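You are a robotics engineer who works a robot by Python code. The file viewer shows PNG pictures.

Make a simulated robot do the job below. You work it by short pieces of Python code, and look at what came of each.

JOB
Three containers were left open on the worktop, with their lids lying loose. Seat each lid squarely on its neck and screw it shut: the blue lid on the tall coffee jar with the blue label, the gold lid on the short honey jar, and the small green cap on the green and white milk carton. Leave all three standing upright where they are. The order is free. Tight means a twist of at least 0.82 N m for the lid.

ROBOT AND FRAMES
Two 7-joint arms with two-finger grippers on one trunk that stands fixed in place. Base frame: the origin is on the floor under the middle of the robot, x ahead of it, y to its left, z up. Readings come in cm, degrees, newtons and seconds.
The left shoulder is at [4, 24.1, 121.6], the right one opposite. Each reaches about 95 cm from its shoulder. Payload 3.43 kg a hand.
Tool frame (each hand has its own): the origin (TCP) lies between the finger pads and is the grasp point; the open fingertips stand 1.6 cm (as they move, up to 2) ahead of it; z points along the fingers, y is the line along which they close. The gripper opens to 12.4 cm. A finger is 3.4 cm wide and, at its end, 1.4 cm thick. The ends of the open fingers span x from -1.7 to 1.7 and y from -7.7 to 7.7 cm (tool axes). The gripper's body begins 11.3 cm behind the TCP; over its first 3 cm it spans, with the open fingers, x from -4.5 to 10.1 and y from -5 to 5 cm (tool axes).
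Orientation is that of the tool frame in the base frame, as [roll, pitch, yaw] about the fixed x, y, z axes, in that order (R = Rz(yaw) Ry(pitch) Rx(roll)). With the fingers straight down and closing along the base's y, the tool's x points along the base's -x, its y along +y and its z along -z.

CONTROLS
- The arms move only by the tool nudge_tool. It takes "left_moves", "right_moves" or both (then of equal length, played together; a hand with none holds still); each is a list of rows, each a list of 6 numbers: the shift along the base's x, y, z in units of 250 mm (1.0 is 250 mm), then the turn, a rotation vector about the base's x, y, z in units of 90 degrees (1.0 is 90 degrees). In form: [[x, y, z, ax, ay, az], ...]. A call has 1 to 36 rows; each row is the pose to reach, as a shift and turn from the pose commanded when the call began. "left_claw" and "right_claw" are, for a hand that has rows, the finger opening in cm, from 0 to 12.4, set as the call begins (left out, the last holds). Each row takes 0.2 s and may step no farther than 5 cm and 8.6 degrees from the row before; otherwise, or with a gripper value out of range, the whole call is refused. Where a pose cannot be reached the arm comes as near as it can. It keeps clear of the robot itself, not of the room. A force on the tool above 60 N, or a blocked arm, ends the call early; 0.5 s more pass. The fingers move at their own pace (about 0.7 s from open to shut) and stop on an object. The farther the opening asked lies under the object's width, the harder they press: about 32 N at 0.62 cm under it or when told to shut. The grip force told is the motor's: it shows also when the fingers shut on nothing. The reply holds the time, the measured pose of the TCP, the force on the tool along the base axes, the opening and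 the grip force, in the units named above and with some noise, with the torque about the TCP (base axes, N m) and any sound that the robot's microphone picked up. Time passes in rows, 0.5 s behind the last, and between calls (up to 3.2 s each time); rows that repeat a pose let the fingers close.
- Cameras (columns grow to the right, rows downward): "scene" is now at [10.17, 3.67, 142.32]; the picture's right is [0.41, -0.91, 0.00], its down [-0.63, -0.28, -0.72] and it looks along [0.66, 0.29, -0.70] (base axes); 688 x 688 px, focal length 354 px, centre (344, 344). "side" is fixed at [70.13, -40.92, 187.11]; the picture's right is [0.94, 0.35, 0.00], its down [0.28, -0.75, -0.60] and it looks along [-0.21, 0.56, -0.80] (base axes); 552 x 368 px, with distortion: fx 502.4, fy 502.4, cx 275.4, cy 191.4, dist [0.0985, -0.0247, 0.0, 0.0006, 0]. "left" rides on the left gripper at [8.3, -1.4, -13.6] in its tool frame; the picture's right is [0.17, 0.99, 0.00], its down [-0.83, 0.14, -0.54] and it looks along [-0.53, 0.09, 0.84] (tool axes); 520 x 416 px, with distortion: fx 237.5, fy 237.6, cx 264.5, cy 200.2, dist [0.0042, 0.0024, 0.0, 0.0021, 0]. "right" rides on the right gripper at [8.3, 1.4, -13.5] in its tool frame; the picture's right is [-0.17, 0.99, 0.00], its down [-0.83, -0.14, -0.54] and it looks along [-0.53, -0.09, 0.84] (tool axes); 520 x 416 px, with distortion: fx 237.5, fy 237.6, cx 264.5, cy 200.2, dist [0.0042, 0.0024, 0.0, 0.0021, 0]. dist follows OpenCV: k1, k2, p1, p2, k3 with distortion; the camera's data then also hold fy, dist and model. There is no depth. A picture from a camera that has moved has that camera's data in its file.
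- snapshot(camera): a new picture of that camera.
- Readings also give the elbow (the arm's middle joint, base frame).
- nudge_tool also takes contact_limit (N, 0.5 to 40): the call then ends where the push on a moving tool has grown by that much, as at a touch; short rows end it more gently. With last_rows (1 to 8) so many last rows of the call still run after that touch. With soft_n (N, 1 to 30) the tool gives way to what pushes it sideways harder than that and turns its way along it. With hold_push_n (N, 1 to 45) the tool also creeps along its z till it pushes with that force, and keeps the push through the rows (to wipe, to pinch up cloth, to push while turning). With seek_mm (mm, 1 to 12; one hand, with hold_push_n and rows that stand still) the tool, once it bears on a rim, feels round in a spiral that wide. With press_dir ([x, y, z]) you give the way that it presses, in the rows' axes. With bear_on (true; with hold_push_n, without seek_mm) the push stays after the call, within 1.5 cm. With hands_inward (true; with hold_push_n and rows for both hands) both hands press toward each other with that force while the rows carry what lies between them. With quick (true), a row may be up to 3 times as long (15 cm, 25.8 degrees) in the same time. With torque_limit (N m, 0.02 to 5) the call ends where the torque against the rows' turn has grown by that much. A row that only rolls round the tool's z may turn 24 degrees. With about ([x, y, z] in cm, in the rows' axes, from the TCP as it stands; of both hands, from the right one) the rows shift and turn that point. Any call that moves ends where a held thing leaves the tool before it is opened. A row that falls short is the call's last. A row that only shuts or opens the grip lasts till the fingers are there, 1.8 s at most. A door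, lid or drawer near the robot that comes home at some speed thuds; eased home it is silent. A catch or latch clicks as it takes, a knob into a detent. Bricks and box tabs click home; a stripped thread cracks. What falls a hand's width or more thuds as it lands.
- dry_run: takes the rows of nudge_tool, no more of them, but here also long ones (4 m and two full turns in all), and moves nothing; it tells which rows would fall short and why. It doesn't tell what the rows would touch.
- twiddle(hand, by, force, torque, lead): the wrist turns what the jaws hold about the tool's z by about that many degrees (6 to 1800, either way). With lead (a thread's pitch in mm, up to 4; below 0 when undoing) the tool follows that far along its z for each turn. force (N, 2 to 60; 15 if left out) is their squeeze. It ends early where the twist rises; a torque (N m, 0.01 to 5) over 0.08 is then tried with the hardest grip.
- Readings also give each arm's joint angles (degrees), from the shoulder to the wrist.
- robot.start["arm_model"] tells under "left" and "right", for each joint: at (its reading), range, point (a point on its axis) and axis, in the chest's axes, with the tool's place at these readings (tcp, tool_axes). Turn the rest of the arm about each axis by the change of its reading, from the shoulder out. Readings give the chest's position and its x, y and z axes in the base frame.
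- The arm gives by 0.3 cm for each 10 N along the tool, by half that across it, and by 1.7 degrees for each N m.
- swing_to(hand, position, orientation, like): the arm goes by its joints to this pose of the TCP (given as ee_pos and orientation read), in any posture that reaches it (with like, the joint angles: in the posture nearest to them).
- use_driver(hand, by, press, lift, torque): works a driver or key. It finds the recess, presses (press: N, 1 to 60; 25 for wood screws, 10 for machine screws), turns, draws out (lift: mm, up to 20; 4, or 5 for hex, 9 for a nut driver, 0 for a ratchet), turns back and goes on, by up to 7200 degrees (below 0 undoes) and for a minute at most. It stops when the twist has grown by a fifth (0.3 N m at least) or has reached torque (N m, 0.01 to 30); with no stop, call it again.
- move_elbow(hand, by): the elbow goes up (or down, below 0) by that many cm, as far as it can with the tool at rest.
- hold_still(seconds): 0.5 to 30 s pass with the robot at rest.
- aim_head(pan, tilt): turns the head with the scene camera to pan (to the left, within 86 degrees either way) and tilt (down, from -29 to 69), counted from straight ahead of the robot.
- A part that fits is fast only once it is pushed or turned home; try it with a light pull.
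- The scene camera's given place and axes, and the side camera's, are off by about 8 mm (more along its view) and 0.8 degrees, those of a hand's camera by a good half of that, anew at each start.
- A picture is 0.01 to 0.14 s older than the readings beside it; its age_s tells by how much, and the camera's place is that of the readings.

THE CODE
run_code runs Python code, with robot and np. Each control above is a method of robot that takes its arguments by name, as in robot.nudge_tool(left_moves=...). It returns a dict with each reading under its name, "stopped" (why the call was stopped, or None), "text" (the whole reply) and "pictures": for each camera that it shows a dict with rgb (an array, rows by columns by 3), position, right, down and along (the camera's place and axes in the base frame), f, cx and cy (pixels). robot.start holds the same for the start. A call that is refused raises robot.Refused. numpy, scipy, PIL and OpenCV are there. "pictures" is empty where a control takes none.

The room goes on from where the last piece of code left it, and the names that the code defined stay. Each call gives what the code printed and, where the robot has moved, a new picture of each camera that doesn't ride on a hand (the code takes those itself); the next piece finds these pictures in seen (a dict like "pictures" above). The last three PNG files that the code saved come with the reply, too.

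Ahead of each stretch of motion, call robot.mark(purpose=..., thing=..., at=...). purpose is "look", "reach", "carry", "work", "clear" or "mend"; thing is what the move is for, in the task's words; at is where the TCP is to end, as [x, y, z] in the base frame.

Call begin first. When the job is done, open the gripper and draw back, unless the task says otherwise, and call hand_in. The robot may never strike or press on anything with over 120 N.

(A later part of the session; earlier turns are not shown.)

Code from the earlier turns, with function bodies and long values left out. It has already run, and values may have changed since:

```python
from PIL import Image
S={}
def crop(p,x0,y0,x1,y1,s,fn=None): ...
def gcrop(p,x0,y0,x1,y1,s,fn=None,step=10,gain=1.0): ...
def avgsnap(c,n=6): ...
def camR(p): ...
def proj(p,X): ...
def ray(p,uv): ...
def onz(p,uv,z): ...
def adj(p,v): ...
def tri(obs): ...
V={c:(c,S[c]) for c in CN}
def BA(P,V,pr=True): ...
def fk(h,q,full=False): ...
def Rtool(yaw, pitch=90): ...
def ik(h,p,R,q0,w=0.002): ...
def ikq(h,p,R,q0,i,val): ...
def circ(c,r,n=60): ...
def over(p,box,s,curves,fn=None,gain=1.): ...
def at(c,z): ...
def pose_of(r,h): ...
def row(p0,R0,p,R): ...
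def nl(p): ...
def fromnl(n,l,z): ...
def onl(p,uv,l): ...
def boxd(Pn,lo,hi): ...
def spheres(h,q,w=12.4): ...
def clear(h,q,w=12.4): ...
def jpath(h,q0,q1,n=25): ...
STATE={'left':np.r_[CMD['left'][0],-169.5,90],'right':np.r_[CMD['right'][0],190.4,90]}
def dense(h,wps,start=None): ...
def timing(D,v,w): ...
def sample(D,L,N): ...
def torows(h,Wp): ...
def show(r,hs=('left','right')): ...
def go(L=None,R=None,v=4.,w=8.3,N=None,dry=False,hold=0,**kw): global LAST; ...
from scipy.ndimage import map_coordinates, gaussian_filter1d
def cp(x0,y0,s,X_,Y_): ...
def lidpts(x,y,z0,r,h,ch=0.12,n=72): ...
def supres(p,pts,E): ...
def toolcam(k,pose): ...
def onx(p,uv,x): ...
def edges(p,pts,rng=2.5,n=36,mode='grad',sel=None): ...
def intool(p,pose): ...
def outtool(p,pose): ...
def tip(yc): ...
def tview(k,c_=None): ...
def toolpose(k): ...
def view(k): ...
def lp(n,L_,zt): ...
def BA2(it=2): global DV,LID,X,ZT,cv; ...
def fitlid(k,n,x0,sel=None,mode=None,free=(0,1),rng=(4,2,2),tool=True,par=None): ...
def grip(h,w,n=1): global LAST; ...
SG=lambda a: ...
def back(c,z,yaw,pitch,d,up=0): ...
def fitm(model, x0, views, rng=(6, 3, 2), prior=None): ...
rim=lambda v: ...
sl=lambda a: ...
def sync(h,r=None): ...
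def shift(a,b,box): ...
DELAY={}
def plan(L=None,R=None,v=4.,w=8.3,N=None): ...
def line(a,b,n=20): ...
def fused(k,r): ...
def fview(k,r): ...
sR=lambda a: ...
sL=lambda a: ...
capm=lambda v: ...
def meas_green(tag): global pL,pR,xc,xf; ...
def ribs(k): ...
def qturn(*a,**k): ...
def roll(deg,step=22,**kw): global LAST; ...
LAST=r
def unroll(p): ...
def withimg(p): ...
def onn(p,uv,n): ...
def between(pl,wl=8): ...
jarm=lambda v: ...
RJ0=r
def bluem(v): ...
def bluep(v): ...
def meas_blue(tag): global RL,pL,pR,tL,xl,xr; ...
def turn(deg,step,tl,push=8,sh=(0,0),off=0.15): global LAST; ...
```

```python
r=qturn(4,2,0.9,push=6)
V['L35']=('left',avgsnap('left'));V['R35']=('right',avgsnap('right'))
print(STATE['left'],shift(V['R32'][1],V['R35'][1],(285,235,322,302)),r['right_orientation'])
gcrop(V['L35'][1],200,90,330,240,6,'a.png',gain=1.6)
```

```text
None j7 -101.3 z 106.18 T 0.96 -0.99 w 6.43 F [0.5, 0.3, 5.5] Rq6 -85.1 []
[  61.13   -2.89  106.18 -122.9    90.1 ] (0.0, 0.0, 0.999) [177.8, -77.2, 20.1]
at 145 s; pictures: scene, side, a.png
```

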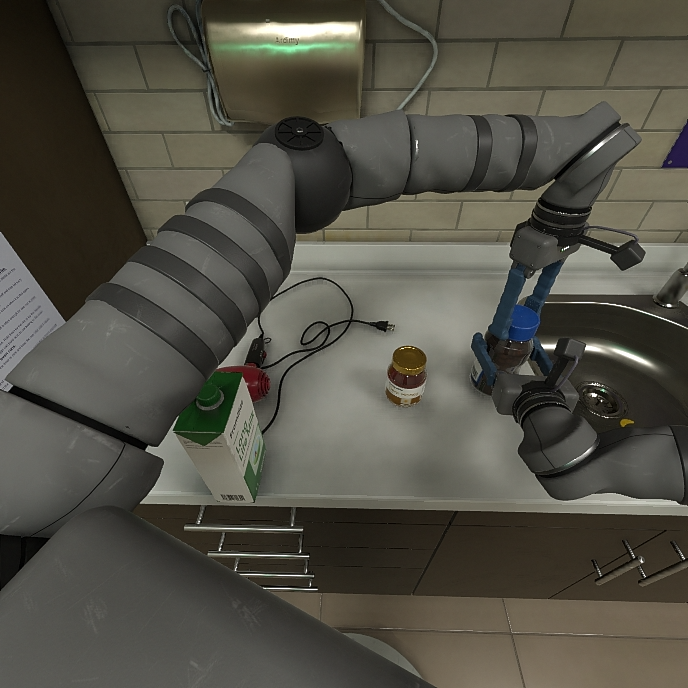

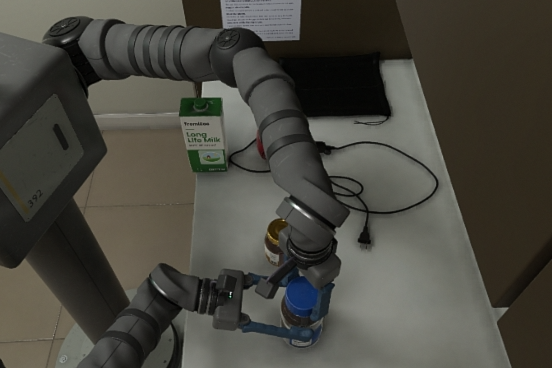

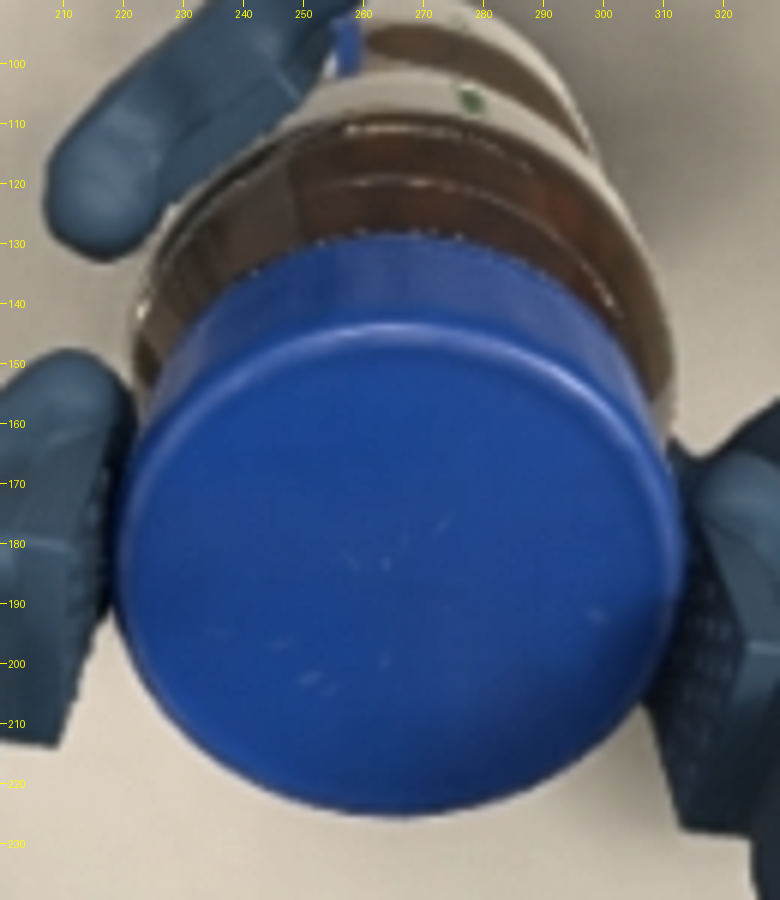

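```python
r=qturn(2,1,0.9,push=6);print(STATE['left'])
import matplotlib
```

```text
None j7 -103.0 z 106.17 T 1.08 -1.06 w 6.43 F [-0.5, -0.1, 4.9] Rq6 -85.4 []
[  61.13   -2.89  106.17 -124.9    90.1 ]
Traceback (most recent call last):
  File "code77", line 3, in <module>
    import matplotlib
ModuleNotFoundError: No module named 'matplotlib'
at 145 s; pictures: scene, side
```

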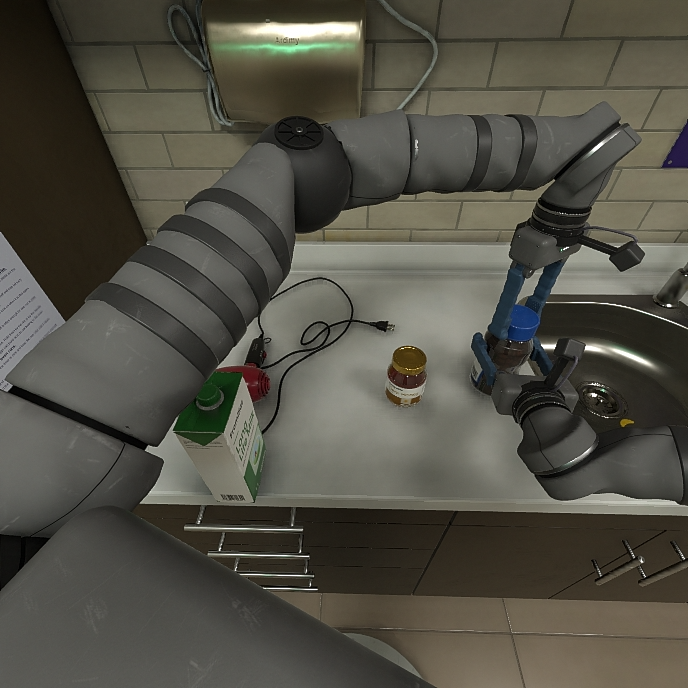

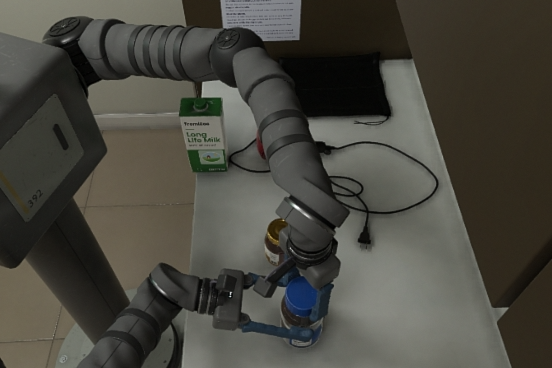

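```python
rowsI=[]
for k in['L12','L15','L16','L17','L18','L19','L20','L21','L22']:
    p=tview(k)
    x,e,_=fitlid(k,'green',[-.03,0,2.05],par=(1.29,1.08),sel=lambda a:235<a<310,rng=(2,1.5,1.5))
    a=np.radians(np.arange(-55,45.1,.1));g=p['rgb'][:,:,1].astype(float);out=[]
    for z in np.linspace(1.3,1.8,8):
        uv=proj(p,np.c_[x[0]+1.29*np.cos(a),0+1.29*np.sin(a),np.full(len(a),z)]);out.append(map_coordinates(g,[uv[:,1],uv[:,0]],order=5))
    o=np.mean(out,0);o=o-gaussian_filter1d(o,35);s=''
    for c in(-35,-20,-5,10,25):
        w=np.exp(-.5*((np.degrees(a)-c)/8)**2);f=(o*w*np.exp(-1j*36*a)).sum()/w.sum();s+=' %.2f/%4d'%(abs(f),np.degrees(np.angle(f)))
    print(k,x[:2],s)
    rowsI.append(np.tile(np.clip(128+o*60,0,255),(50,1)))
Image.fromarray(np.vstack(rowsI).astype(np.uint8)).save('a.png')
```

```text
L12 [-0.03 -0.01]  0.95/  12 1.24/   0 1.25/ -15 0.75/ -19 0.04/-135
L15 [-0.01  0.06]  0.73/  28 0.94/   4 0.85/  -4 0.29/  -7 0.12/-128
L16 [-0.03 -0.01]  0.24/-123 0.45/-166 0.33/ 164 0.47/ 142 0.27/ 127
L17 [-0.03 -0.  ]  0.39/-152 0.29/ 173 0.13/ 123 0.18/ 130 0.11/ 171
L18 [-0.03 -0.01]  0.38/-154 0.28/ 178 0.19/ 137 0.04/  52 0.12/ -76
L19 [-0.03 -0.01]  0.15/-122 0.07/  59 0.09/  -4 0.09/-119 0.14/-170
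L20 [ 0.   -0.01]  0.03/  40 0.20/  66 0.11/ -65 0.19/-114 0.11/ 138
L21 [-0.03  0.  ]  0.39/ 150 0.33/ 120 0.30/ 106 0.02/  39 0.09/ -71
L22 [-0.08  0.01]  0.48/ -14 0.58/ -32 0.57/ -58 0.36/ -59 0.11/ -20
at 145 s; pictures: a.png
```

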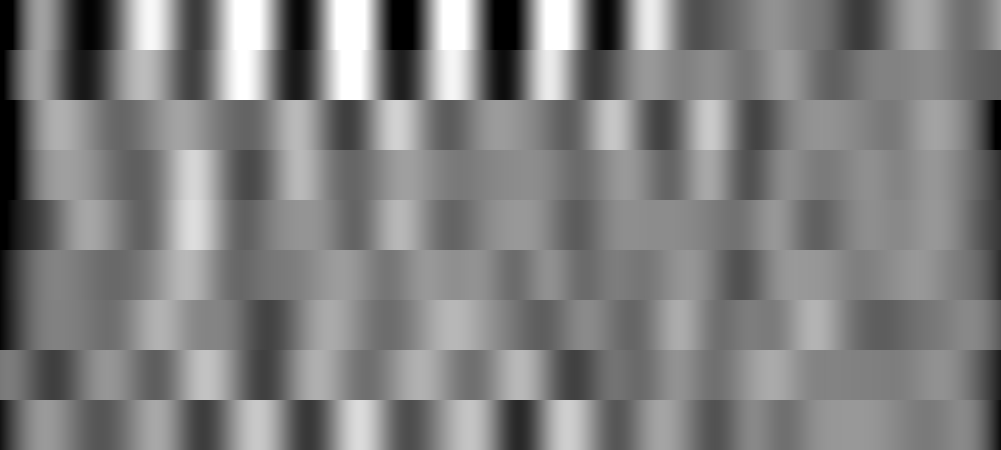

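```python
robot.mark(purpose='clear',thing='blue lid',at=[42,18,122])
r=grip('left',9.5);sync('left');s=STATE['left'].copy()
Lw=[[s[0]-.1,s[1]+.1,111.5,s[3],90],[53,7,118,s[3],90],[42,18,122,s[3],90]]
JB=[89.85,2.55,99.62,17,13]
Rw=[[61.8,-2.85,101.3,20,13],[76,0,102.5,18,13],[89.3,2.45,101.2,17,13],JB]
DELAY.update(left=(0,12),right=(6,17))
go(L=Lw,R=Rw,dry=True);between(plan(Lw,Rw),9.5)
V['R36']=('right',avgsnap('right'));gcrop(V['R36'][1],130,30,380,320,3,'b.png',gain=1.6)
```

```text
t 146.4 stopped: None
  left [60.97, -2.95, 105.83] [-179.8, 0.1, -127.2] F [-0.1, 0.8, -0.3] T [-0.04, 0.03, -0.02] w 9.5 g 0.1 
     q [106.2, 2.3, -104.2, 60.0, -102.6, 105.0, -105.1] el [39.48, 22.55, 131.12]
  + left_mean force [0.1, 0.09, 1.69]
  + right_mean force [0.37, -0.27, -4.19]
  + left joints allow a turn about the tool's z of [60.0, -300.0]
23 rows every row is in reach
  left [ 131.   43. -100.  109.  -97.  121. -103.] 0.0 [ 26.21  46.76 140.19] {'cab': 15.7, 'handle': 20.9, 'carton': 10.5, 'top': 15.7, 'dryer': 25.3, 'honey': 8.9, 'upper': 5.8, 'tap': 24.1}
  right [  85.   -1. -121.   39.    4.  -24.  -53.] 0.0 [ 40.29 -20.64 116.94] {'cab': 72.0, 'handle': 76.1, 'carton': 32.2, 'top': 8.2, 'dryer': 33.1, 'honey': 4.8, 'upper': 33.3, 'tap': 17.1}
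[ 3.8  5.1  5.5  7.2  9.   9.5 10.2 11.3 13.1 15.9 18.3 20.  19.9 19.8 19.9 20.2 20.6 21.3 22.1 22.4 22.6 22.8 22.9]
at 146 s; pictures: scene, side, b.png
```

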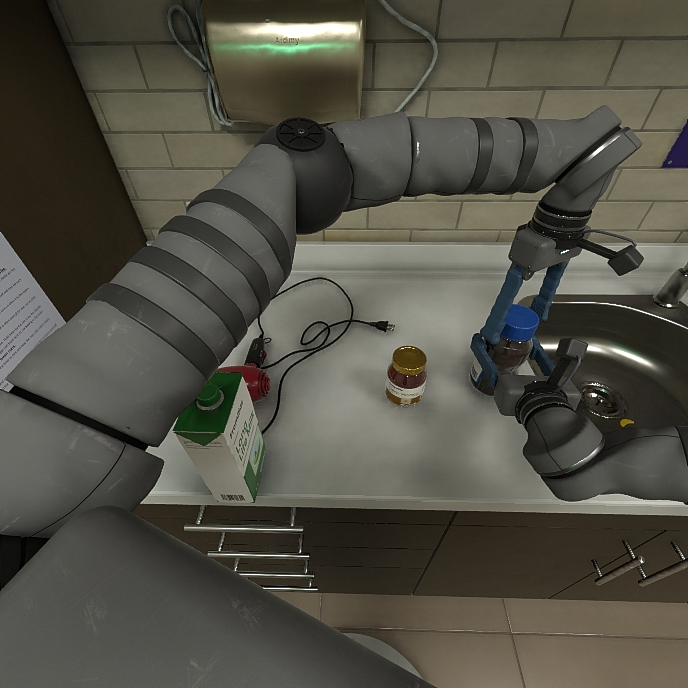

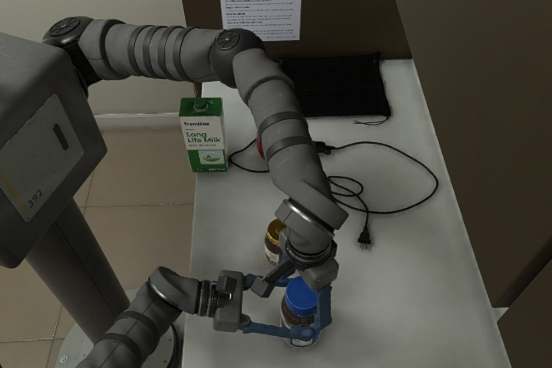

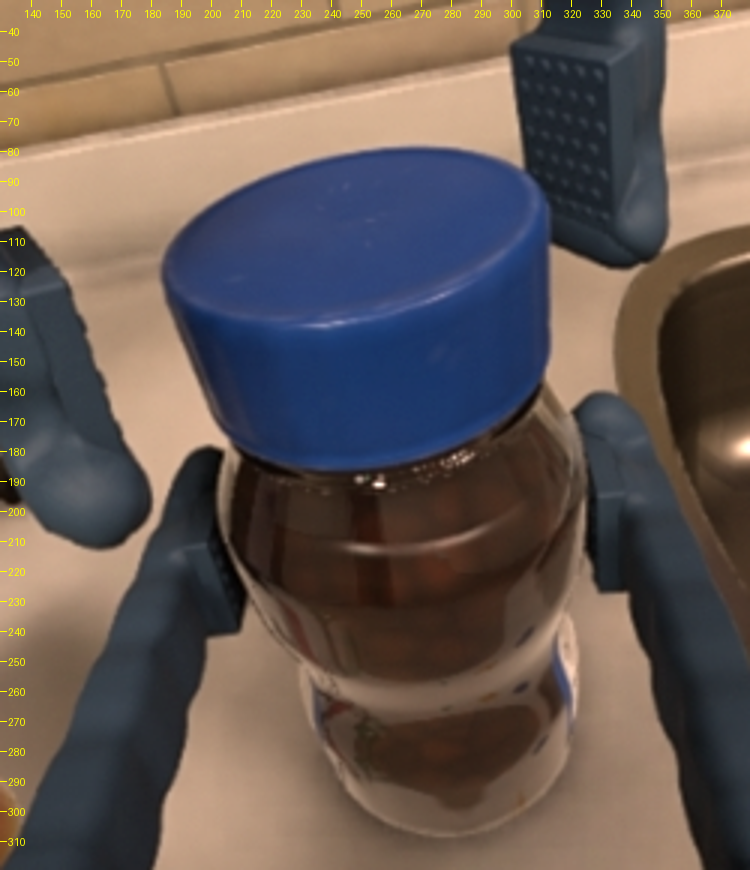

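```python
robot.mark(purpose='carry',thing='coffee jar',at=JB[:3])
r=go(L=Lw,R=Rw);DELAY.clear()
V['R37']=('right',avgsnap('right'));gcrop(V['R37'][1],60,20,460,360,2,'b.png',20,gain=1.6)
print(RJ0['right_ee_pos'],shift(V['R28'][1],V['R37'][1],(240,250,315,310)))
```

```text
t 151.4 stopped: None
  left [42.06, 17.9, 121.76] [179.8, -0.2, -127.1] F [0.0, -0.7, 0.1] T [0.0, 0.03, 0.03] w 9.5 g 0.0 
     q [131.4, 42.7, -100.7, 108.9, -96.6, 120.3, -102.7] el [25.95, 46.77, 140.19]
  right [89.59, 2.39, 99.72] [178.5, -77.3, 18.0] F [0.4, -0.2, -4.3] T [0.0, 0.01, 0.04] w 7.9 g 31.7 
     q [85.1, -0.6, -119.6, 40.1, 4.6, -26.2, -54.8] el [40.23, -21.32, 116.81]
  + left joints allow a turn about the tool's z of [70.0, -280.0]
  + right joints allow a turn about the tool's z of [260.0, -140.0]
[89.77, 2.38, 99.84] (0.125, 0.125, 0.995)
at 151 s; pictures: scene, side, b.png
```

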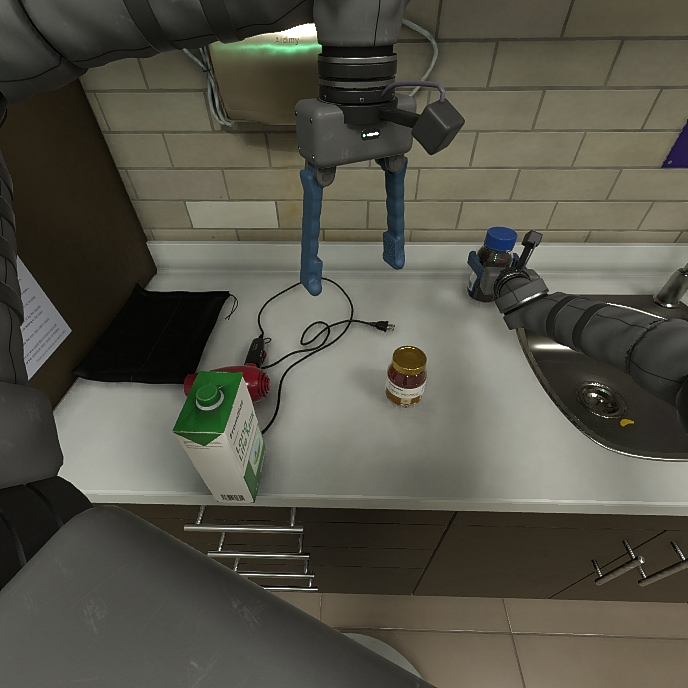

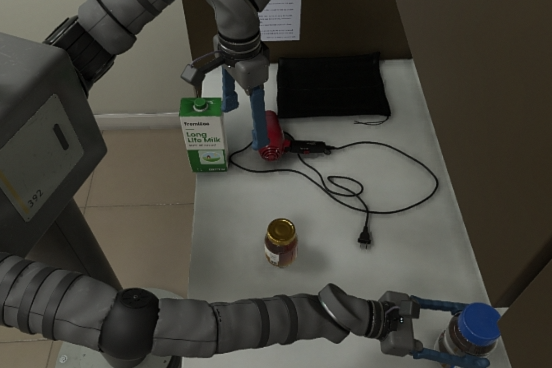

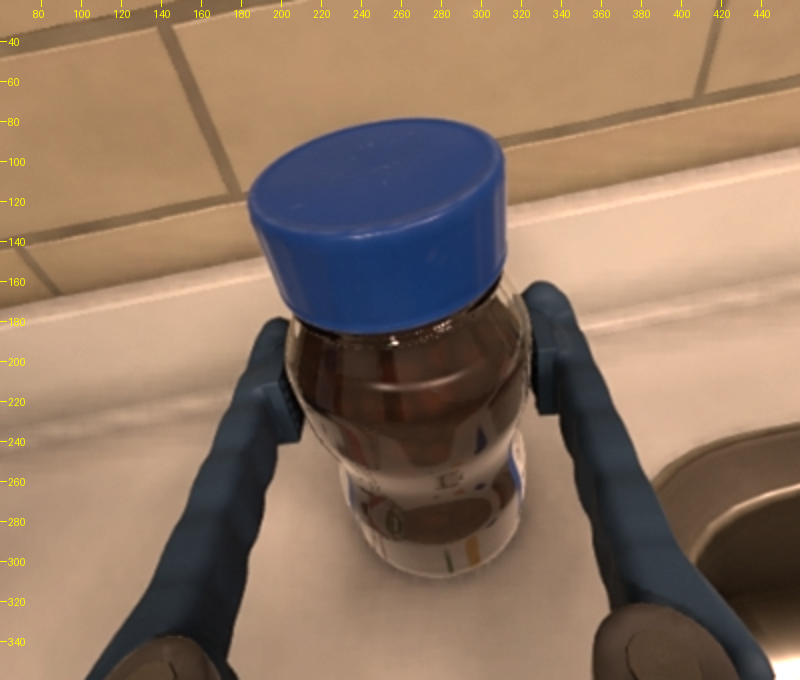

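```python
r=go(R=[[89.92,2.57,99.42,17,13]],N=1)
robot.mark(purpose='clear',thing='coffee jar',at=[64,-9,110])
r=grip('right',12.4)
r=go(R=[back([89.9,2.55],100.3,17,13,9),[64,-9,110,22,15]])
E={c:avgsnap(c) for c in['scene','side','left','right']}
im=Image.new('RGB',(1200,1120))
for i,p in enumerate([S['scene'],E['scene']]): im.paste(crop(p,60,215,660,495+0,2),(0,560*i))
im.save('a.png')
gcrop(E['right'],0,0,520,300,2,'b.png',20,1.6);gcrop(E['left'],0,0,520,360,2,'c.png',20,1.5)
for n,b in[('carton',(185,440,262,500)),('honey',(388,380,424,404)),('coffee',(470,262,506,300)),('dryer',(245,340,272,402)),('plug',(365,318,398,336)),('bag',(90,330,180,385))]: print(n,shift(S['scene'],E['scene'],b))
```

```text
t 151.9 stopped: None
  left [42.03, 17.91, 121.77] [179.8, -0.2, -127.1] F [0.0, -0.3, -0.4] T [0.02, -0.01, 0.01] w 9.5 g 0.0 
     q [131.4, 42.7, -100.7, 108.9, -96.6, 120.3, -102.7] el [25.95, 46.77, 140.19]
  right [89.59, 2.4, 99.68] [178.3, -77.3, 18.2] F [-0.5, 0.1, -1.7] T [-0.07, 0.09, 0.0] w 7.9 g 32.6 
     q [85.1, -0.7, -119.8, 39.8, 4.9, -26.0, -55.0] el [40.21, -21.07, 116.59]
  + right joints allow a turn about the tool's z of [260.0, -140.0]
t 152.8 stopped: None
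  right [89.69, 2.52, 99.61] [177.4, -77.1, 19.0] F [-0.2, 0.7, 0.2] T [-0.02, -0.01, 0.01] w 12.38 g 0.0 
     q [85.0, -0.9, -120.0, 39.6, 5.3, -25.9, -55.4] el [40.01, -20.98, 116.82]
  + left_mean force [-0.11, 0.05, 0.24]
  + right_mean force [-0.14, 0.4, 0.66]
  + right joints allow a turn about the tool's z of [260.0, -140.0]
t 155.4 stopped: None
  left [42.03, 17.9, 121.77] [179.8, -0.3, -127.1] F [-0.6, 0.3, -0.6] T [0.01, -0.01, -0.02] w 9.5 g 0.1 
     q [131.4, 42.7, -100.7, 108.9, -96.6, 120.3, -102.7] el [25.95, 46.77, 140.19]
  right [63.88, -9.22, 110.06] [177.4, -75.2, 24.2] F [0.2, 0.1, 0.4] T [-0.02, 0.0, 0.02] w 12.38 g 0.0 
     q [108.3, 43.0, -121.0, 123.5, 19.6, -61.4, -56.9] el [31.87, -47.04, 128.94]
  + right joints allow a turn about the tool's z of [340.0, -140.0]
carton (-1.125, 0.0, 0.963)
honey (-0.125, 0.25, 0.961)
coffee (-0.75, 0.0, 0.99)
dryer (-0.25, 0.0, 0.969)
plug (0.0, 0.0, 0.997)
bag (0.0, 0.0, 0.999)
at 155 s; pictures: scene, side, a.png, b.png, c.png
```

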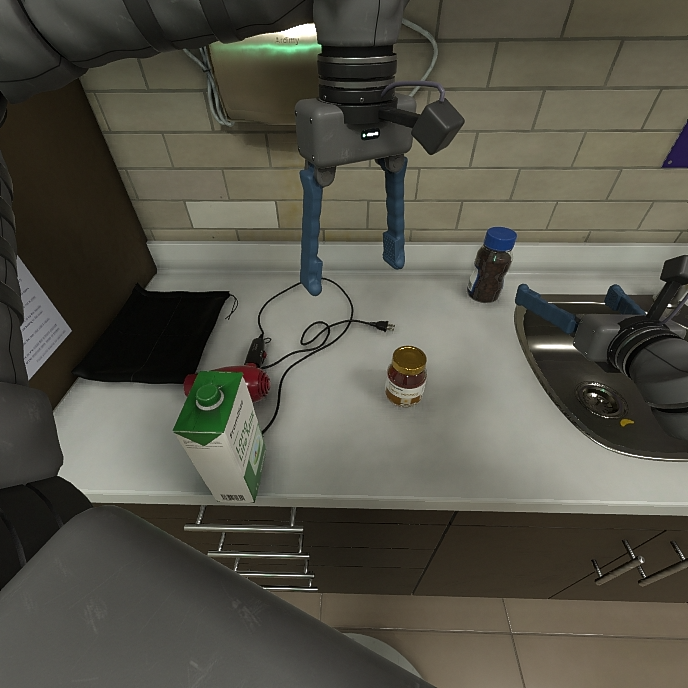

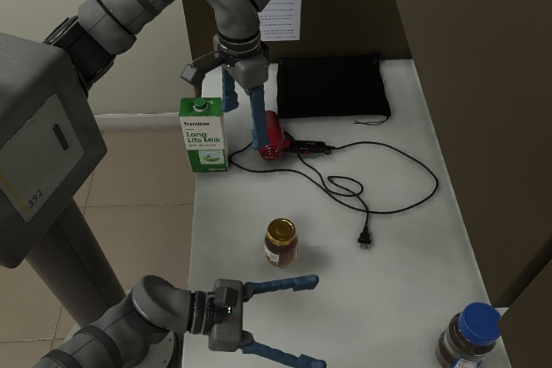

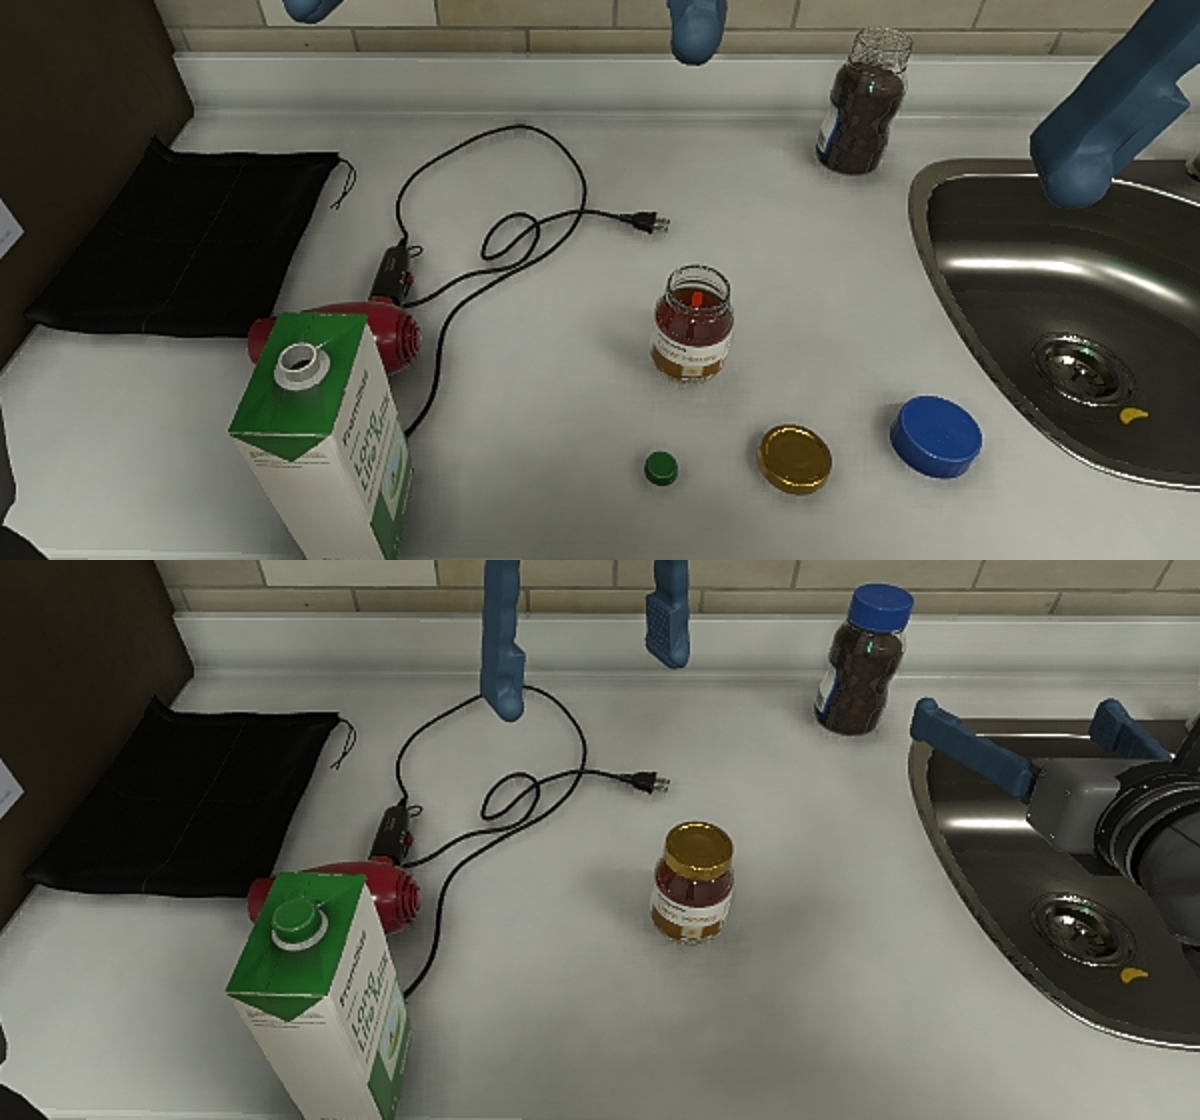

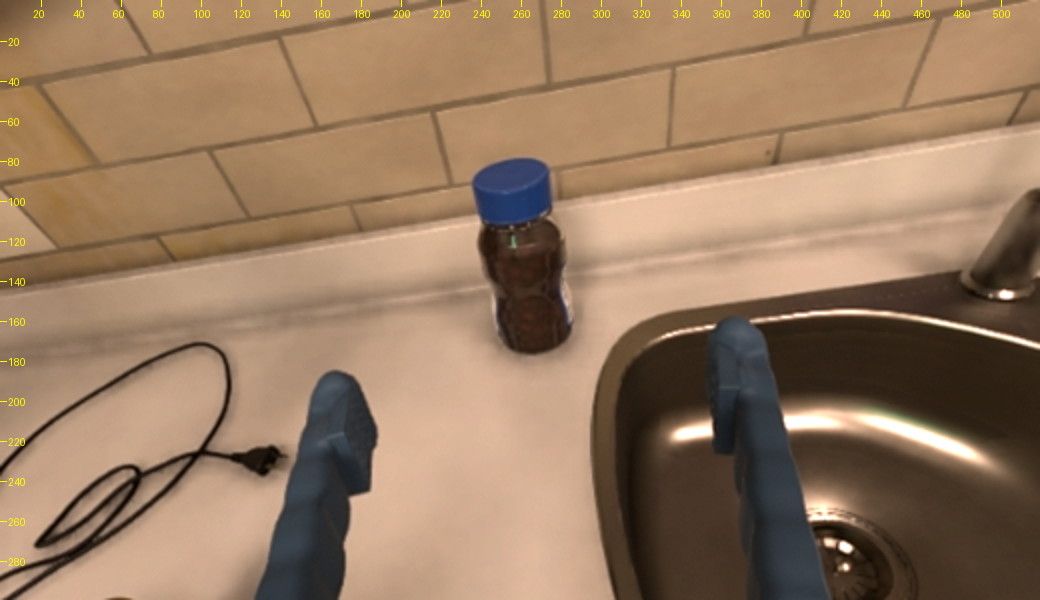

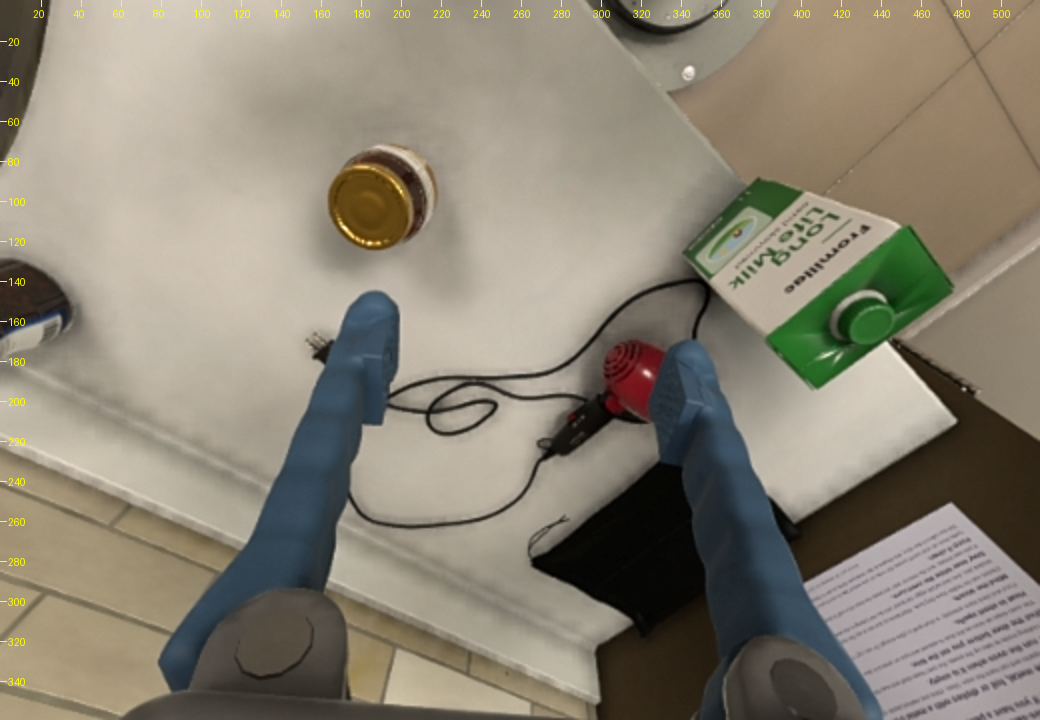

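Request:
hand_in()

```text
Handed in.
```

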